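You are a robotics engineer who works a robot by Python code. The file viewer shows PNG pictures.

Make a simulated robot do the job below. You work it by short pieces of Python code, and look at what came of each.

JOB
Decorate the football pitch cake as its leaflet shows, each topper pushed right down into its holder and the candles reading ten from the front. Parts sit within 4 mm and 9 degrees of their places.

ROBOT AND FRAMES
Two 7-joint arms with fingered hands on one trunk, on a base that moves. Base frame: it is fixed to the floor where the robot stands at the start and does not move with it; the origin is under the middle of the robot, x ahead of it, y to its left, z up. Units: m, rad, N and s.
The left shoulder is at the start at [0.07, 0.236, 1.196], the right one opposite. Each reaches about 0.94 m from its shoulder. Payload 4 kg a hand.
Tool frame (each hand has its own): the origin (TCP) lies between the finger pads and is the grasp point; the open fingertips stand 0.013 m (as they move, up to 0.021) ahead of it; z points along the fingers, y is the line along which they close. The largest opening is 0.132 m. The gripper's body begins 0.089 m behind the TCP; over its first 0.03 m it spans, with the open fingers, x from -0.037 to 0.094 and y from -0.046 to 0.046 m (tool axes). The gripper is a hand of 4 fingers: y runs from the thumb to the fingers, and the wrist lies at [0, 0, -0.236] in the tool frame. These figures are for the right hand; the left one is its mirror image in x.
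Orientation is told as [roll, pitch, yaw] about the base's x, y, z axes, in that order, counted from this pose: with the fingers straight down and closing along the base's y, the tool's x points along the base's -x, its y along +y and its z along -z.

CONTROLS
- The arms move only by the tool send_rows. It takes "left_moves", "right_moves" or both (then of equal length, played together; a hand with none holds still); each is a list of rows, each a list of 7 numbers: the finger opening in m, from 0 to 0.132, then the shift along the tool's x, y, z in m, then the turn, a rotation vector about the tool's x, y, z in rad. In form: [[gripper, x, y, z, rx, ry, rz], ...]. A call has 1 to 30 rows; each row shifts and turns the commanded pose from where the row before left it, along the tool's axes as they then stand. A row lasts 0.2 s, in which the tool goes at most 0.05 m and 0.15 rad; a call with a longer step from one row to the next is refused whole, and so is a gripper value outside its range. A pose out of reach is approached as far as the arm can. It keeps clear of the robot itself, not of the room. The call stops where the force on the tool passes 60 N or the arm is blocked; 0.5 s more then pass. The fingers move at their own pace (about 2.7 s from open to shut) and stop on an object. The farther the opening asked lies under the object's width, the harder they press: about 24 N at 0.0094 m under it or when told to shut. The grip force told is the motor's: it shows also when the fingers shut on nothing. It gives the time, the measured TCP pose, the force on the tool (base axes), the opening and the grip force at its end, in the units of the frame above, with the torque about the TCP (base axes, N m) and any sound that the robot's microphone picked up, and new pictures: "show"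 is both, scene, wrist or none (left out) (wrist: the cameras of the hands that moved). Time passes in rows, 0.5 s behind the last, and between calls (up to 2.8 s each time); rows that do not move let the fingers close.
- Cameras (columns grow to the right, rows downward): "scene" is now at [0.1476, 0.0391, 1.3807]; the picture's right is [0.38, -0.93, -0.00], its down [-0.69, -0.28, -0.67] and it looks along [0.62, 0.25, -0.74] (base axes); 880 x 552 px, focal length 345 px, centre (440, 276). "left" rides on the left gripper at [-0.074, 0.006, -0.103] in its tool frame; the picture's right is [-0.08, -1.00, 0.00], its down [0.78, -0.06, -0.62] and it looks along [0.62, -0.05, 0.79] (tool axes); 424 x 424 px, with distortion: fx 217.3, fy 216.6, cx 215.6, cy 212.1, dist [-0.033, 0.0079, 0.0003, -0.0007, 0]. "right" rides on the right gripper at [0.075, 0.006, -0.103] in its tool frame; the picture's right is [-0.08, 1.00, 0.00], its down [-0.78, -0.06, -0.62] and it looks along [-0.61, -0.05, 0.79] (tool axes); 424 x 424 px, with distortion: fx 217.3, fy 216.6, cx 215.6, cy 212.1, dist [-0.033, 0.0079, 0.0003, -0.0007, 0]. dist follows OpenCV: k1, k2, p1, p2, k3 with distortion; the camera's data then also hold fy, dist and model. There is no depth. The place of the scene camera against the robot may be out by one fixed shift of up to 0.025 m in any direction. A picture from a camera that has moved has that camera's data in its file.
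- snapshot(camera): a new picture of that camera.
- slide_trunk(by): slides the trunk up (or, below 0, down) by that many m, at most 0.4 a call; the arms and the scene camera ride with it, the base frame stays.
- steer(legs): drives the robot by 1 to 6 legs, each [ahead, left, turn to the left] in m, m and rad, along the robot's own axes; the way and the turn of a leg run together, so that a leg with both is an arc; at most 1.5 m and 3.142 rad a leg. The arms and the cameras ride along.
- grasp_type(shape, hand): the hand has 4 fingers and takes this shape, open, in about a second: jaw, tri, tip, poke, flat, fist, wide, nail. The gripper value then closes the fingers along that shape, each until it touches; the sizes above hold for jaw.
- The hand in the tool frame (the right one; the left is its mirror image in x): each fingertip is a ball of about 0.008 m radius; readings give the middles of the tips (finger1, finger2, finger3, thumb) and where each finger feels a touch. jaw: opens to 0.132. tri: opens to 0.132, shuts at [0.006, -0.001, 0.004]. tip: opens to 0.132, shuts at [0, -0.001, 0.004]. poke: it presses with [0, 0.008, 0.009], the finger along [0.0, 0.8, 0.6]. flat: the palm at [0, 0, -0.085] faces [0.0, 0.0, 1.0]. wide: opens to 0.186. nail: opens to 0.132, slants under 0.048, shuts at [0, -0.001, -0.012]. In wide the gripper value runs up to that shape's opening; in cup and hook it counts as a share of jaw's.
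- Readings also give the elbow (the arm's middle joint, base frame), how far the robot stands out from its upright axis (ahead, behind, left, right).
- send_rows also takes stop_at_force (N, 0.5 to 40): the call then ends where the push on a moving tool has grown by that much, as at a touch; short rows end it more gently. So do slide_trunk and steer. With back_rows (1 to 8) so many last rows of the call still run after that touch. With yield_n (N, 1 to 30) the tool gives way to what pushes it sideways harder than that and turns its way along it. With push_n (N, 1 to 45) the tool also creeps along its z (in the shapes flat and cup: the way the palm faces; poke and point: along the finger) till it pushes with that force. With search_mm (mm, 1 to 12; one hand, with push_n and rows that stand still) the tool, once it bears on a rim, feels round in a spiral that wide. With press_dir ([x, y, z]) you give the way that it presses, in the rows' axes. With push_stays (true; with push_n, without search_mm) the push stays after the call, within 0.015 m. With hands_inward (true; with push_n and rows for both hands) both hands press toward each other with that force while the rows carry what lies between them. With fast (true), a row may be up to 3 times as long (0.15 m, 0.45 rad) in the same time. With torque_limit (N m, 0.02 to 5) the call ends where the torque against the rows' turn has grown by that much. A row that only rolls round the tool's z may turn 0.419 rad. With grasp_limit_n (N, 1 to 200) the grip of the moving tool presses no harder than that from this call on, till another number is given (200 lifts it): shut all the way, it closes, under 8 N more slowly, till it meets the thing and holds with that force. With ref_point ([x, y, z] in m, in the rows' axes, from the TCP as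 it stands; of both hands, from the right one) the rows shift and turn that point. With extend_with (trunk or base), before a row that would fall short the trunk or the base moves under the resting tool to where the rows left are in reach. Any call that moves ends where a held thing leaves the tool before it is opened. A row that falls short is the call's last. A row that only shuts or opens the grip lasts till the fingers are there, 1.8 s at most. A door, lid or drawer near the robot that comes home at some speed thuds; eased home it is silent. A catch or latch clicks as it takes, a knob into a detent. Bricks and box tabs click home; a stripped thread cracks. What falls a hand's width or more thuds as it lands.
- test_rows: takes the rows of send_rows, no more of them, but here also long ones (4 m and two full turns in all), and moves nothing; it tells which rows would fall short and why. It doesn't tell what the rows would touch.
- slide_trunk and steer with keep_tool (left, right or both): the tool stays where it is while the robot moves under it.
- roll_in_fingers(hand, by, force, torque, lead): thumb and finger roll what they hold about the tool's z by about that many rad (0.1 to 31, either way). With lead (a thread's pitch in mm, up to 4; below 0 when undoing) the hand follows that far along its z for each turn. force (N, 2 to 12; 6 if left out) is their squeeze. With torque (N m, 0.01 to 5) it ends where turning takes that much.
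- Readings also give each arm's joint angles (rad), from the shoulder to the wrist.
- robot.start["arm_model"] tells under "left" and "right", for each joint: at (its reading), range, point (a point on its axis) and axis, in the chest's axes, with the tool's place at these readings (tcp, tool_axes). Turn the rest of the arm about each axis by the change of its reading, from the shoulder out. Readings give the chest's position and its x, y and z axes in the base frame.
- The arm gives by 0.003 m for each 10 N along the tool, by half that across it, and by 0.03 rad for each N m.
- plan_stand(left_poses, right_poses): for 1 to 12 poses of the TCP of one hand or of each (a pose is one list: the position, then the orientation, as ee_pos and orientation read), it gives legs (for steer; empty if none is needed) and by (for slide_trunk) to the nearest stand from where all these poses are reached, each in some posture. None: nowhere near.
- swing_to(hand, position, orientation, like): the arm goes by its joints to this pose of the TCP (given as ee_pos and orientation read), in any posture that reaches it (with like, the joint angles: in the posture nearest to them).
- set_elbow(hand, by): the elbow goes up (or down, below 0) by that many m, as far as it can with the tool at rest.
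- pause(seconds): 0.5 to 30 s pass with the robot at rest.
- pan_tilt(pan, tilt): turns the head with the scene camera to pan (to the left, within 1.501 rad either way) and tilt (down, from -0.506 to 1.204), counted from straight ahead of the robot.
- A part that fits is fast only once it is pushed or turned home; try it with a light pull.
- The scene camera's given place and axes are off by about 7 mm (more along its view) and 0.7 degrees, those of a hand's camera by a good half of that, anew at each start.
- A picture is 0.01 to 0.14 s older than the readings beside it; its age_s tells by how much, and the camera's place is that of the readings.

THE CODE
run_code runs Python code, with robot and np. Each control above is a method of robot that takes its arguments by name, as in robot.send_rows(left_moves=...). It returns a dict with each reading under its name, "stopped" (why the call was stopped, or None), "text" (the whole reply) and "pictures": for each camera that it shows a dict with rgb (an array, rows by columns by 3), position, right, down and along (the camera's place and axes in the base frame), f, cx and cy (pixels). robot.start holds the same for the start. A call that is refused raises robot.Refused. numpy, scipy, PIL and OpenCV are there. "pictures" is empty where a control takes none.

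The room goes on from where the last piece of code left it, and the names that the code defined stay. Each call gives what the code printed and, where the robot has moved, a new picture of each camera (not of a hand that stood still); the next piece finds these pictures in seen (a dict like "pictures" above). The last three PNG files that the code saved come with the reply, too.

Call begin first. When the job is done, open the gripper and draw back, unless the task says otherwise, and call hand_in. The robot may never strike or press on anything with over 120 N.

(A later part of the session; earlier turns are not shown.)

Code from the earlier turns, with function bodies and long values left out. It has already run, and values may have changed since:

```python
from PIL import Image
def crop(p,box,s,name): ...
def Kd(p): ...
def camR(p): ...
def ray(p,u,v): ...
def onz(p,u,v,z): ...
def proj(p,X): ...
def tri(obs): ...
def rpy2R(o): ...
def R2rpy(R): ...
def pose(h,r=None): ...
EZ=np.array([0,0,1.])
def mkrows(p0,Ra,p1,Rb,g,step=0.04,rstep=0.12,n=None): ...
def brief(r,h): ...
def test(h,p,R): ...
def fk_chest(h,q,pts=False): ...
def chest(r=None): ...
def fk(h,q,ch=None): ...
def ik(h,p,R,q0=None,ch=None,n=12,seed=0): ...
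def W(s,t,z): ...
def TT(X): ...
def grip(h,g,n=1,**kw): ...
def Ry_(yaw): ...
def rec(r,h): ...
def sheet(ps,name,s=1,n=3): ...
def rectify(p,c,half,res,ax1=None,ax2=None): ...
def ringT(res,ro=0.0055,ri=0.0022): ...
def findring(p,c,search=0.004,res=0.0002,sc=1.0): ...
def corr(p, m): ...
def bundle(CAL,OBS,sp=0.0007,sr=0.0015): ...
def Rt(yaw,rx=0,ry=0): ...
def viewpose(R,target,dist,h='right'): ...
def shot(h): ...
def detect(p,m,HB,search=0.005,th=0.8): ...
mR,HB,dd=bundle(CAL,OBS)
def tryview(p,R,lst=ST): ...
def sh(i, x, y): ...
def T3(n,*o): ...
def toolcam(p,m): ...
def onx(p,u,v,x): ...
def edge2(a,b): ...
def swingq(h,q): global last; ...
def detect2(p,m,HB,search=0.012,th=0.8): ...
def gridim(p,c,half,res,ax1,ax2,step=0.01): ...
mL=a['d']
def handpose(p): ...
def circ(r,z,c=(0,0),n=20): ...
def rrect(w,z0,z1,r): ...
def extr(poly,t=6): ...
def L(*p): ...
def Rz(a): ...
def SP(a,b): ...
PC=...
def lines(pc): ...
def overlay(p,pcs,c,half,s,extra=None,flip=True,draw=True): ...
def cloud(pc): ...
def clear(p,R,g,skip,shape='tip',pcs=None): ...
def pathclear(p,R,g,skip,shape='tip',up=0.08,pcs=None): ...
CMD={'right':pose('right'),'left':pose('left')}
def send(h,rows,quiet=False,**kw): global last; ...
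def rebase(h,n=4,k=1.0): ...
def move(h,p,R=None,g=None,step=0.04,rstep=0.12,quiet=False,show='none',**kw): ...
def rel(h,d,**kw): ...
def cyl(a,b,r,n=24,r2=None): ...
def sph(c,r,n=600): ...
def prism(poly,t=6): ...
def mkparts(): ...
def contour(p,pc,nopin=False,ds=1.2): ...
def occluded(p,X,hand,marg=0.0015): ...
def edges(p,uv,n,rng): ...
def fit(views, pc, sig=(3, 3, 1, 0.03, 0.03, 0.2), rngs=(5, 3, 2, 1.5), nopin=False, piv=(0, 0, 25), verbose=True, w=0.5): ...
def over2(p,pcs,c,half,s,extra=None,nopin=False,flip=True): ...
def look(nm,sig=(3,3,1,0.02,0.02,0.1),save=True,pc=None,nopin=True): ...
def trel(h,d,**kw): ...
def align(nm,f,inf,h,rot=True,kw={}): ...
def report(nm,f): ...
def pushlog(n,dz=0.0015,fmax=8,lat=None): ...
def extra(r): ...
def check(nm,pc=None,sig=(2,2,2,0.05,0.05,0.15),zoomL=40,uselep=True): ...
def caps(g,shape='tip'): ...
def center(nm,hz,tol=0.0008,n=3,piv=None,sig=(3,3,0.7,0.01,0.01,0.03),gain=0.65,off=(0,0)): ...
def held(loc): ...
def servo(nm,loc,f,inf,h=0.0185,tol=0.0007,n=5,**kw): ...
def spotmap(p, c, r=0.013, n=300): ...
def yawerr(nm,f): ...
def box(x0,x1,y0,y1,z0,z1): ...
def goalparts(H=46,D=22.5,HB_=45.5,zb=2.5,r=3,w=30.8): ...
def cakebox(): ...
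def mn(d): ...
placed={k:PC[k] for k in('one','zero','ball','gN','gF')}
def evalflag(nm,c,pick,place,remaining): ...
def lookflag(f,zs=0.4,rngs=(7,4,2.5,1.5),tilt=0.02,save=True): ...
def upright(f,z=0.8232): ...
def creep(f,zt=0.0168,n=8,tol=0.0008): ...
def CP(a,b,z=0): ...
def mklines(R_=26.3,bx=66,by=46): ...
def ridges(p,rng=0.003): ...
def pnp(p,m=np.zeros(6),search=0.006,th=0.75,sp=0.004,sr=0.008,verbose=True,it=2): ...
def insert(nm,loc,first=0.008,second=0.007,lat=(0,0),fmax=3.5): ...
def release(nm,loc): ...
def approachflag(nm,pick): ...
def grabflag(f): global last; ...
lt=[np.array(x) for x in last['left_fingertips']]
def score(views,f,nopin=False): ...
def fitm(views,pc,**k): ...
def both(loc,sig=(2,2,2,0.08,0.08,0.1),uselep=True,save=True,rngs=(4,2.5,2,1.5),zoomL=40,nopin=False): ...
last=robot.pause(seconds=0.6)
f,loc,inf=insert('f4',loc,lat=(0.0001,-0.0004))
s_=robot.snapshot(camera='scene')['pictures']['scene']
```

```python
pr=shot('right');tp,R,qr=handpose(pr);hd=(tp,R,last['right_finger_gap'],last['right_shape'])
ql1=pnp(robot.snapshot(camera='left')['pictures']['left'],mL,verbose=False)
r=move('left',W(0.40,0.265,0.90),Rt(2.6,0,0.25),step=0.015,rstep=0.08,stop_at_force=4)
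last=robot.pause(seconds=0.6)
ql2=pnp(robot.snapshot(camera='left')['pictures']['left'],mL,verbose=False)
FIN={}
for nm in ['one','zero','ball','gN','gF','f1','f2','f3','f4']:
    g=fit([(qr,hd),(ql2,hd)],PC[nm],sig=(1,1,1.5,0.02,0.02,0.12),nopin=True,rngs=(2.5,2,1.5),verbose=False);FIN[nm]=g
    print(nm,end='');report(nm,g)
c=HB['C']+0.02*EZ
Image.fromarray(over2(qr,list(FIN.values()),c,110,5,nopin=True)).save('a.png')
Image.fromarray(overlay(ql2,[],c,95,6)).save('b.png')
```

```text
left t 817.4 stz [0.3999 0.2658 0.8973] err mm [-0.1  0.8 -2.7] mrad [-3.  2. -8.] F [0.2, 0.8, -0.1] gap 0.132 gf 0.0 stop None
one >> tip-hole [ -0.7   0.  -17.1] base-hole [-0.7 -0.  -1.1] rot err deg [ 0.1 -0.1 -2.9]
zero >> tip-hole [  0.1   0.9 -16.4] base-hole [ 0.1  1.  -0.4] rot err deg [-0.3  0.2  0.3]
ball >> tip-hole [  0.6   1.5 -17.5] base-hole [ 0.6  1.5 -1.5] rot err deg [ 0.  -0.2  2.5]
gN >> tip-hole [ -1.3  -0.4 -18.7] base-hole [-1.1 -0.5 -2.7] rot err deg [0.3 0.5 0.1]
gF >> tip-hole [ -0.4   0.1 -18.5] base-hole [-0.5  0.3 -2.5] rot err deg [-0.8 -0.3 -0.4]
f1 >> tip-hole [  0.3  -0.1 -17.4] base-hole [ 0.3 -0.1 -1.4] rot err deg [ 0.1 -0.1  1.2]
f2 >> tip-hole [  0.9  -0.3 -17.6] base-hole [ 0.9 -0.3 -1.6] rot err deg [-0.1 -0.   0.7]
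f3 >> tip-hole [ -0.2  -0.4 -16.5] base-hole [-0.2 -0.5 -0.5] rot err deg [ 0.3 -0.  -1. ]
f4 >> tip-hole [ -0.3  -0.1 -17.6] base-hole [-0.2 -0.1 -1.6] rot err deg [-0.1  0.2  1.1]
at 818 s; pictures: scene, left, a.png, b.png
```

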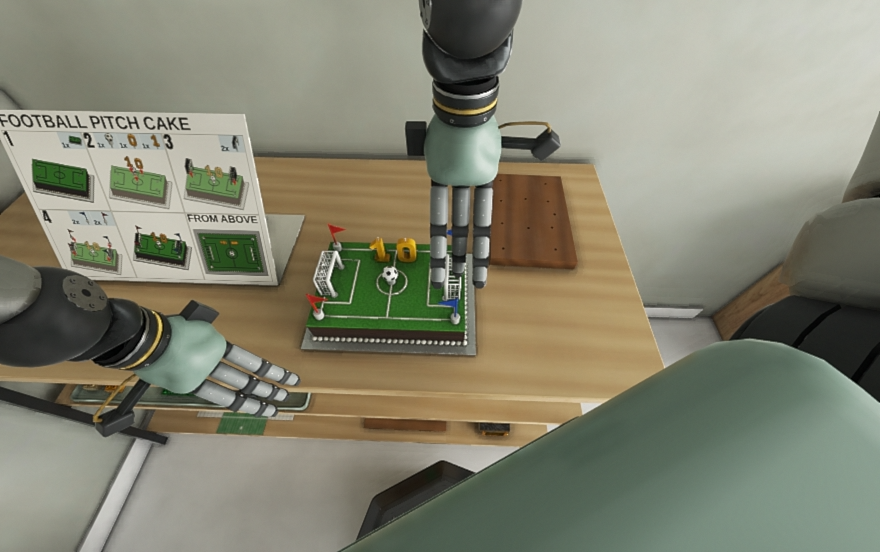

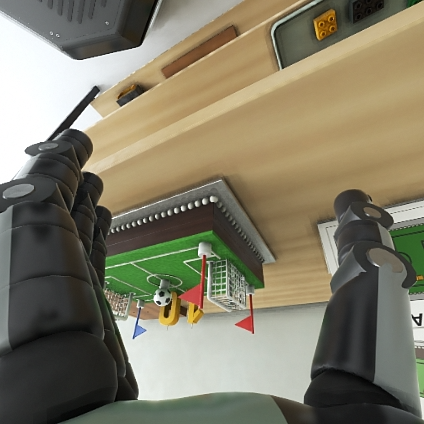

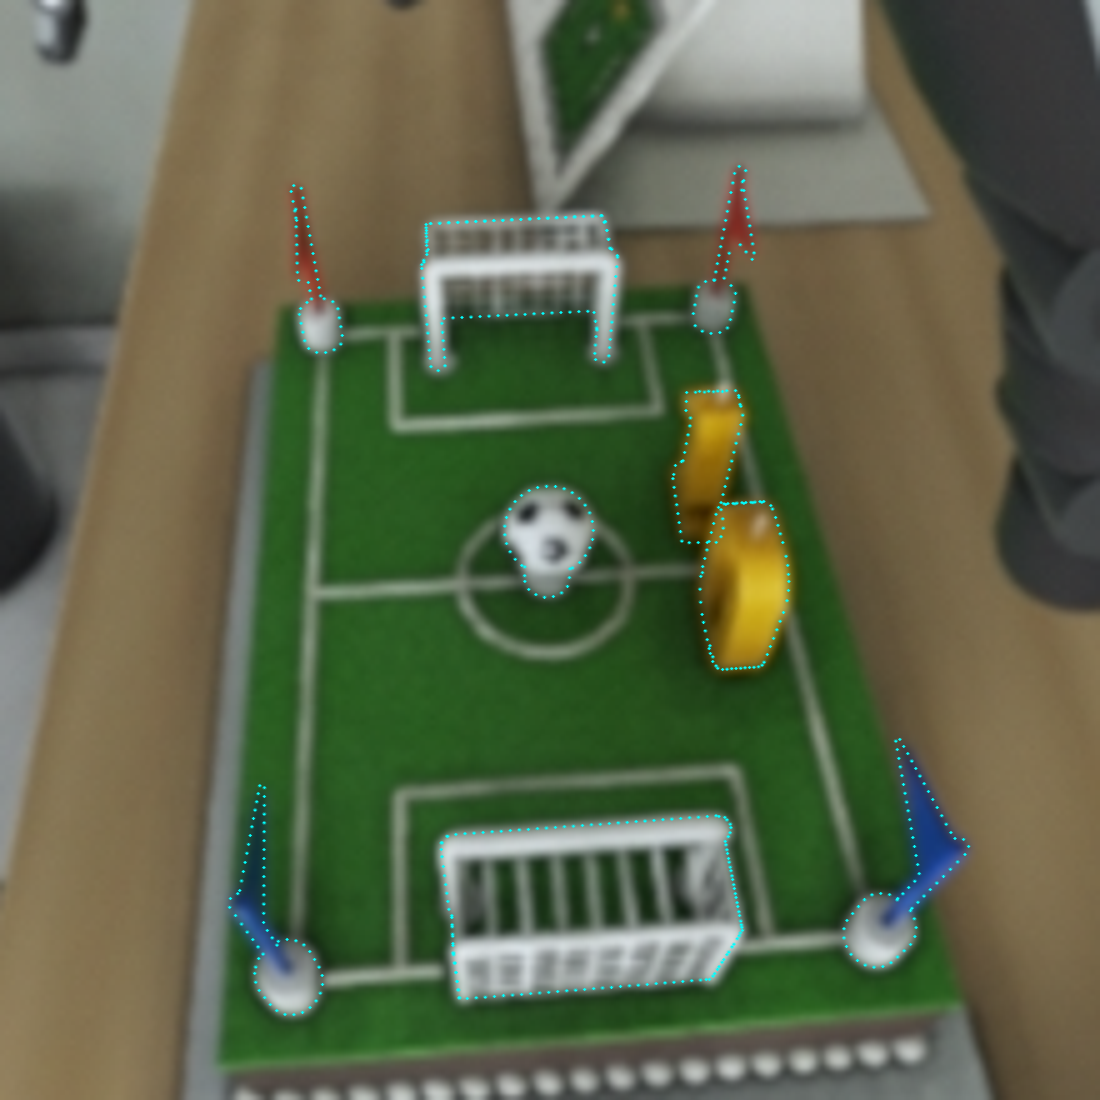

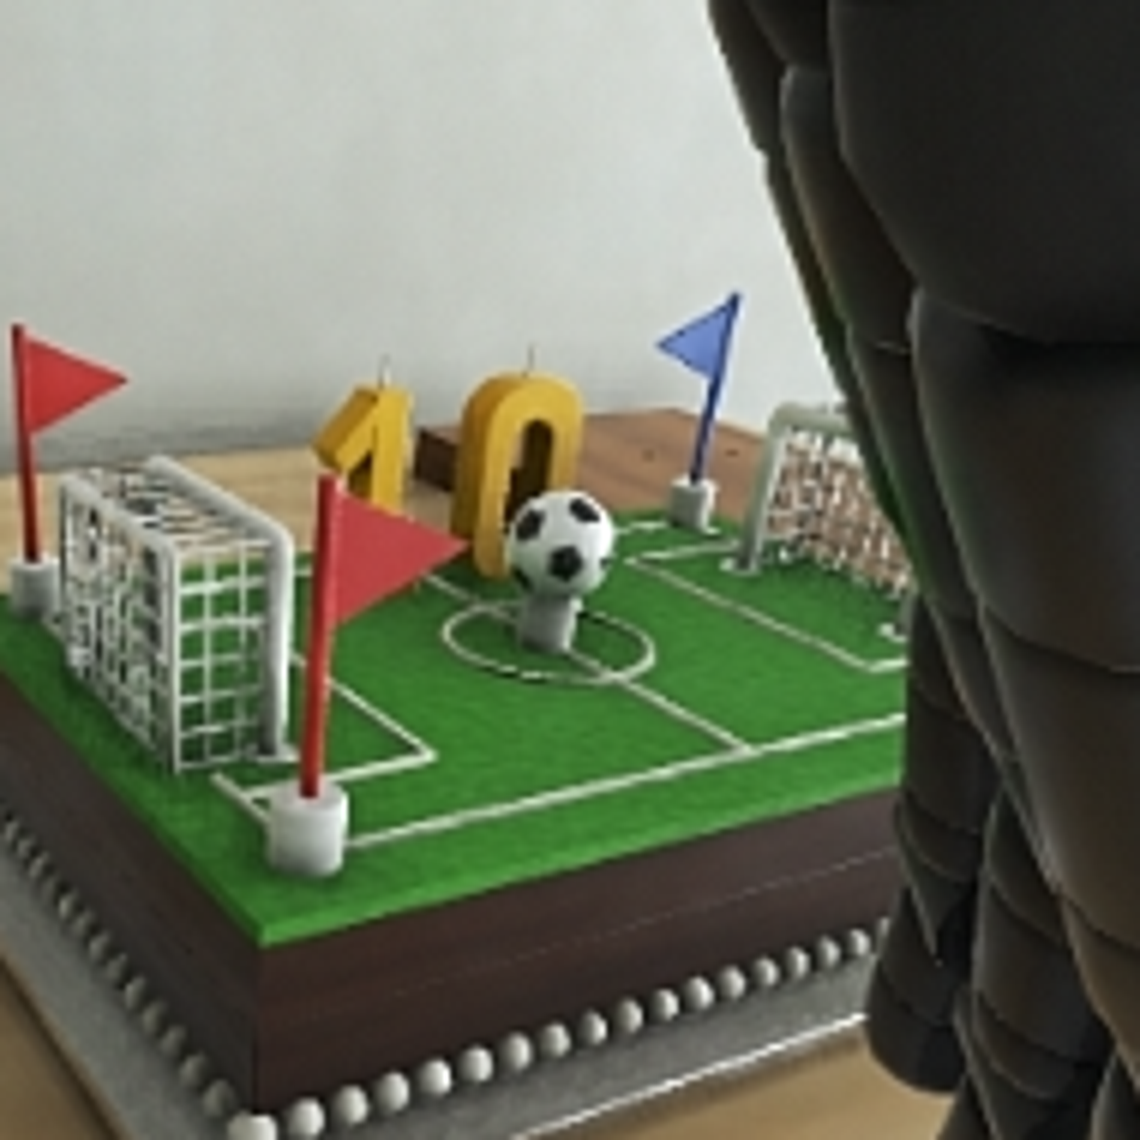

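```python
test('right',W(0.50,-0.25,1.06),CMD['right'][1])
r=move('right',W(0.50,-0.25,1.06),step=0.03,stop_at_force=6)
pn=W(0.47,0.43,0.96);Rn=Rt(3.1,0,0.45)
print([TT(pn+Rn@x).round(3) for x in lt])
test('left',pn,Rn)
```

```text
right hand would fall short: row 4, 5 (row 4: joint 4, 5 at its end (1 is at the shoulder); short by 0.047 m and 0.0 rad; the last pose is in reach with the trunk moved by -0.05 m; with extend_with the robot looks for a place from which the rows are in reach)
right fingertips at the last pose, as now bent (base frame): [[0.473, -0.109, 1.067], [0.489, -0.078, 1.052], [0.454, -0.067, 1.07], [0.627, -0.025, 1.054]]
right t 824.8 stz [ 0.5208 -0.1674  1.0507] err mm [20.8 82.6 -9.3] mrad [-1.  2. -7.] F [0.6, 0.5, 0.1] gap 0.1303 gf 0.1 stop None
[array([0.448, 0.357, 0.946]), array([0.469, 0.356, 0.956]), array([0.49 , 0.356, 0.966]), array([0.476, 0.506, 0.957])]
every row is in reach
left fingertips at the last pose, as now bent (base frame): [[0.288, 0.495, 0.947], [0.307, 0.501, 0.957], [0.327, 0.508, 0.967], [0.258, 0.643, 0.959]]
at 825 s; pictures: scene, right
```

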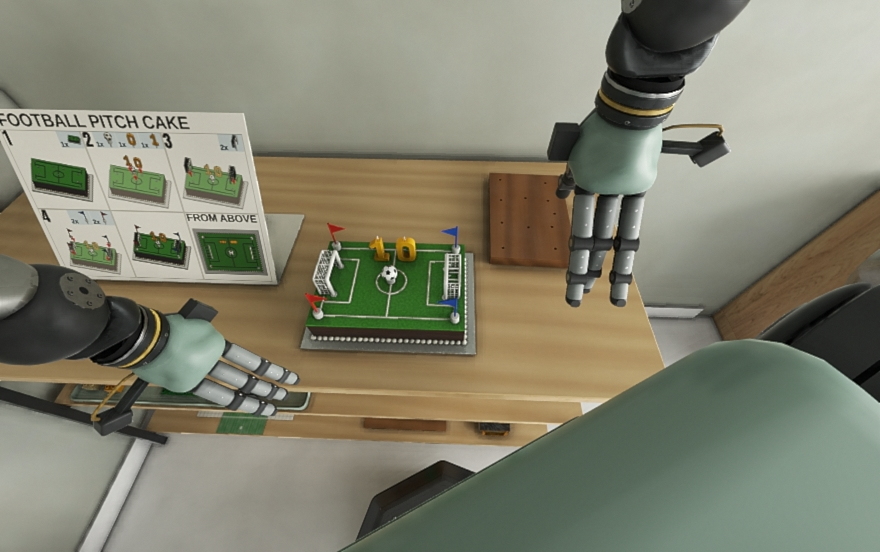

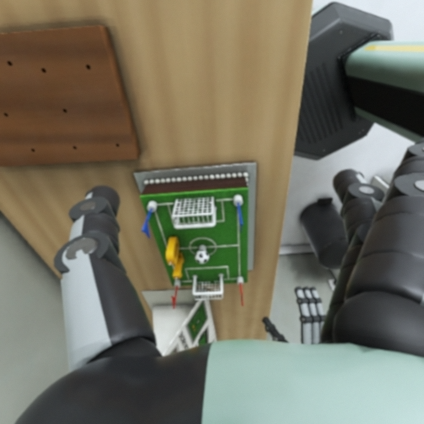

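```python
CMD['right']=pose('right')
r=move('right',W(0.56,-0.17,1.045),step=0.02,stop_at_force=6);print(last['right_joint angles'])
r=move('left',pn,Rn,step=0.02,rstep=0.08,stop_at_force=4)
last=robot.pause(seconds=0.6)
pl_=robot.snapshot(camera='left')['pictures']['left']
Image.fromarray(pl_['rgb'][::-1,::-1]).resize((1272,1272),Image.LANCZOS).save('a.png')
```

```text
right t 826.8 stz [ 0.5597 -0.1694  1.0462] err mm [-0.3  0.6  1.2] mrad [1. 2. 1.] F [0.7, -0.3, 0.5] gap 0.1303 gf 0.1 stop None
[2.855, 1.101, -2.436, 2.388, -1.47, 0.576, -0.005]
left t 834.9 stz [0.471  0.4295 0.9604] err mm [ 1.  -0.5  0.4] mrad [-1.  4. -2.] F [-0.7, -0.5, -0.3] gap 0.132 gf 0.0 stop None
at 836 s; pictures: scene, right, left, a.png
```

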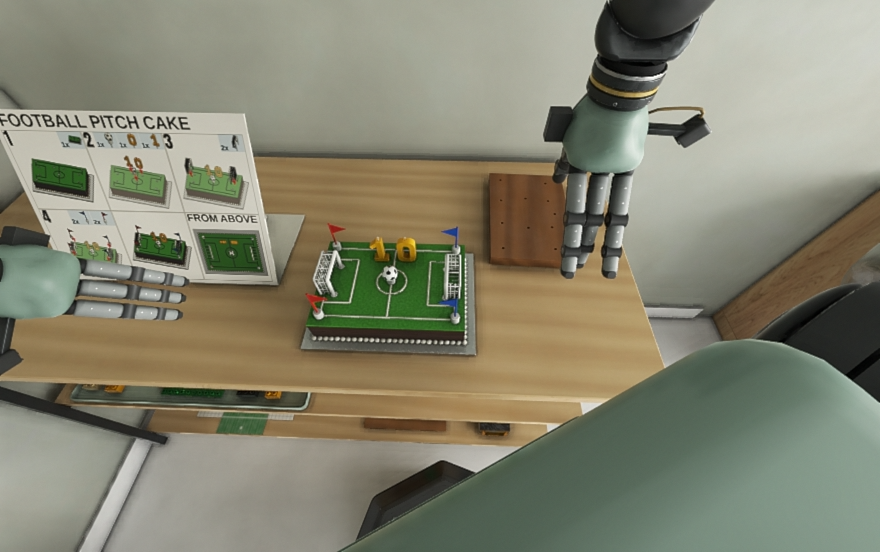

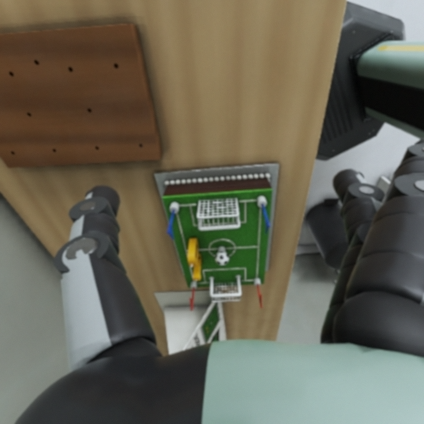

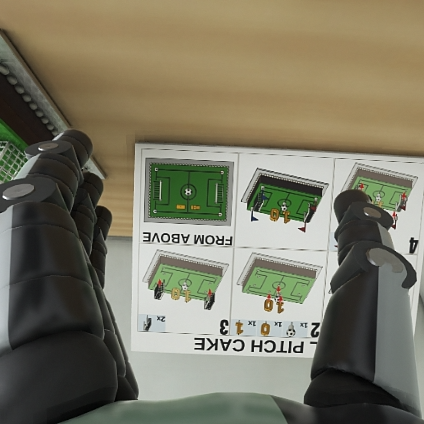

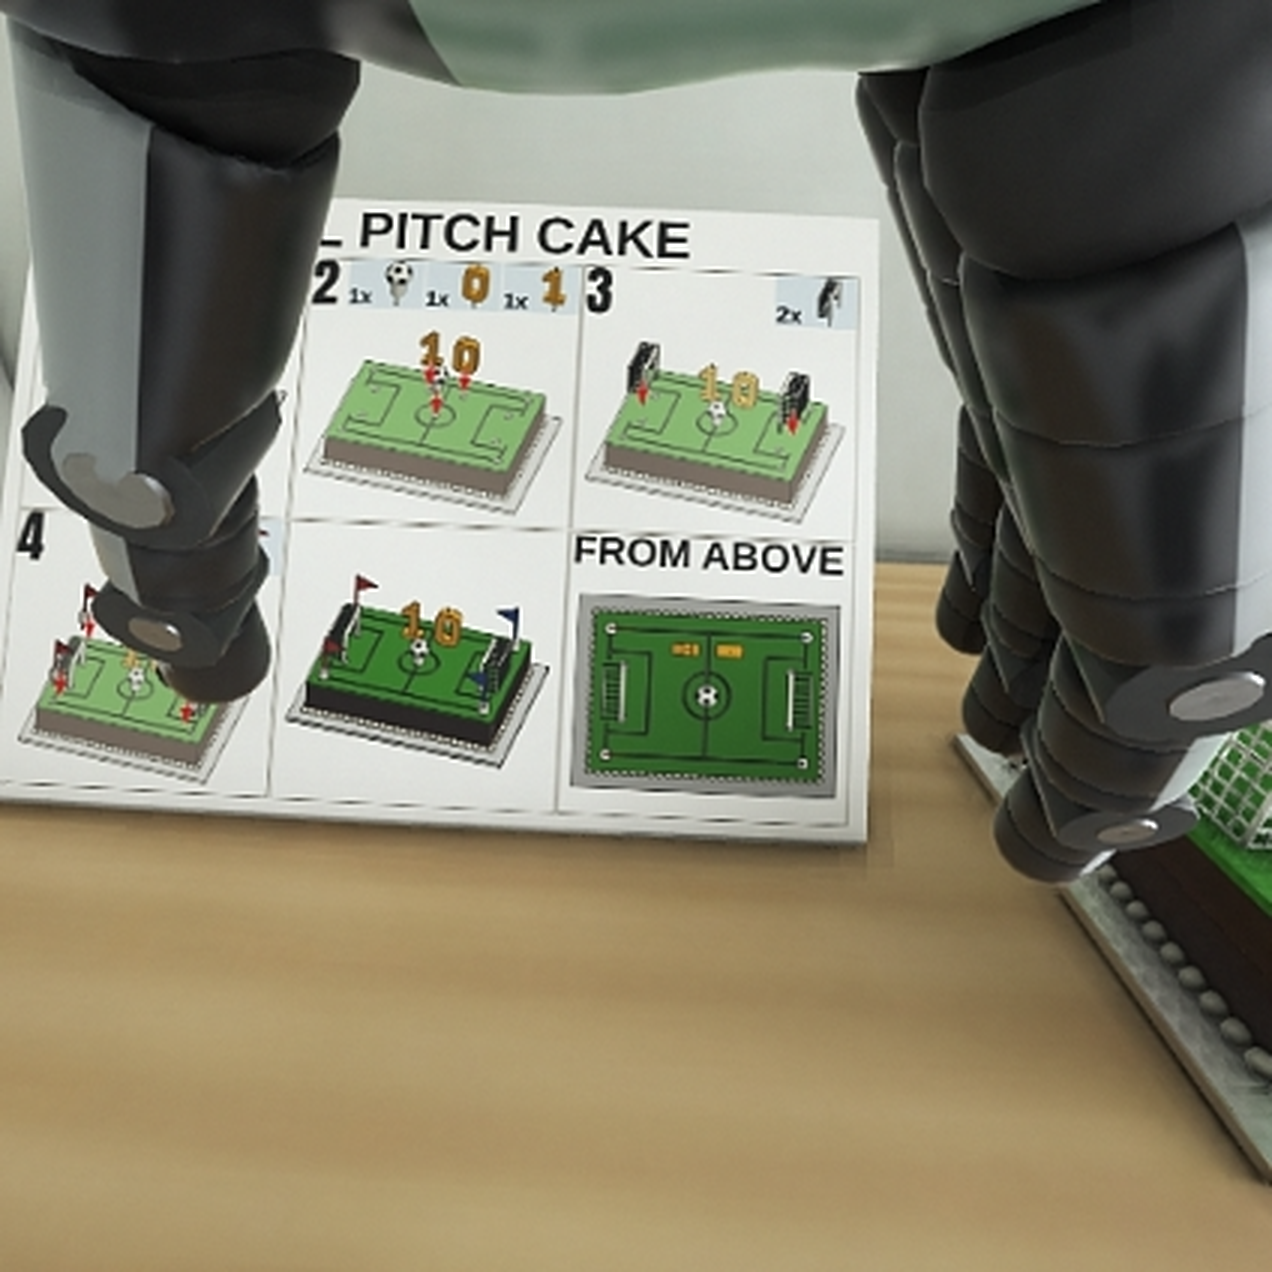

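Request:
hand_in()

```text
Handed in.
```

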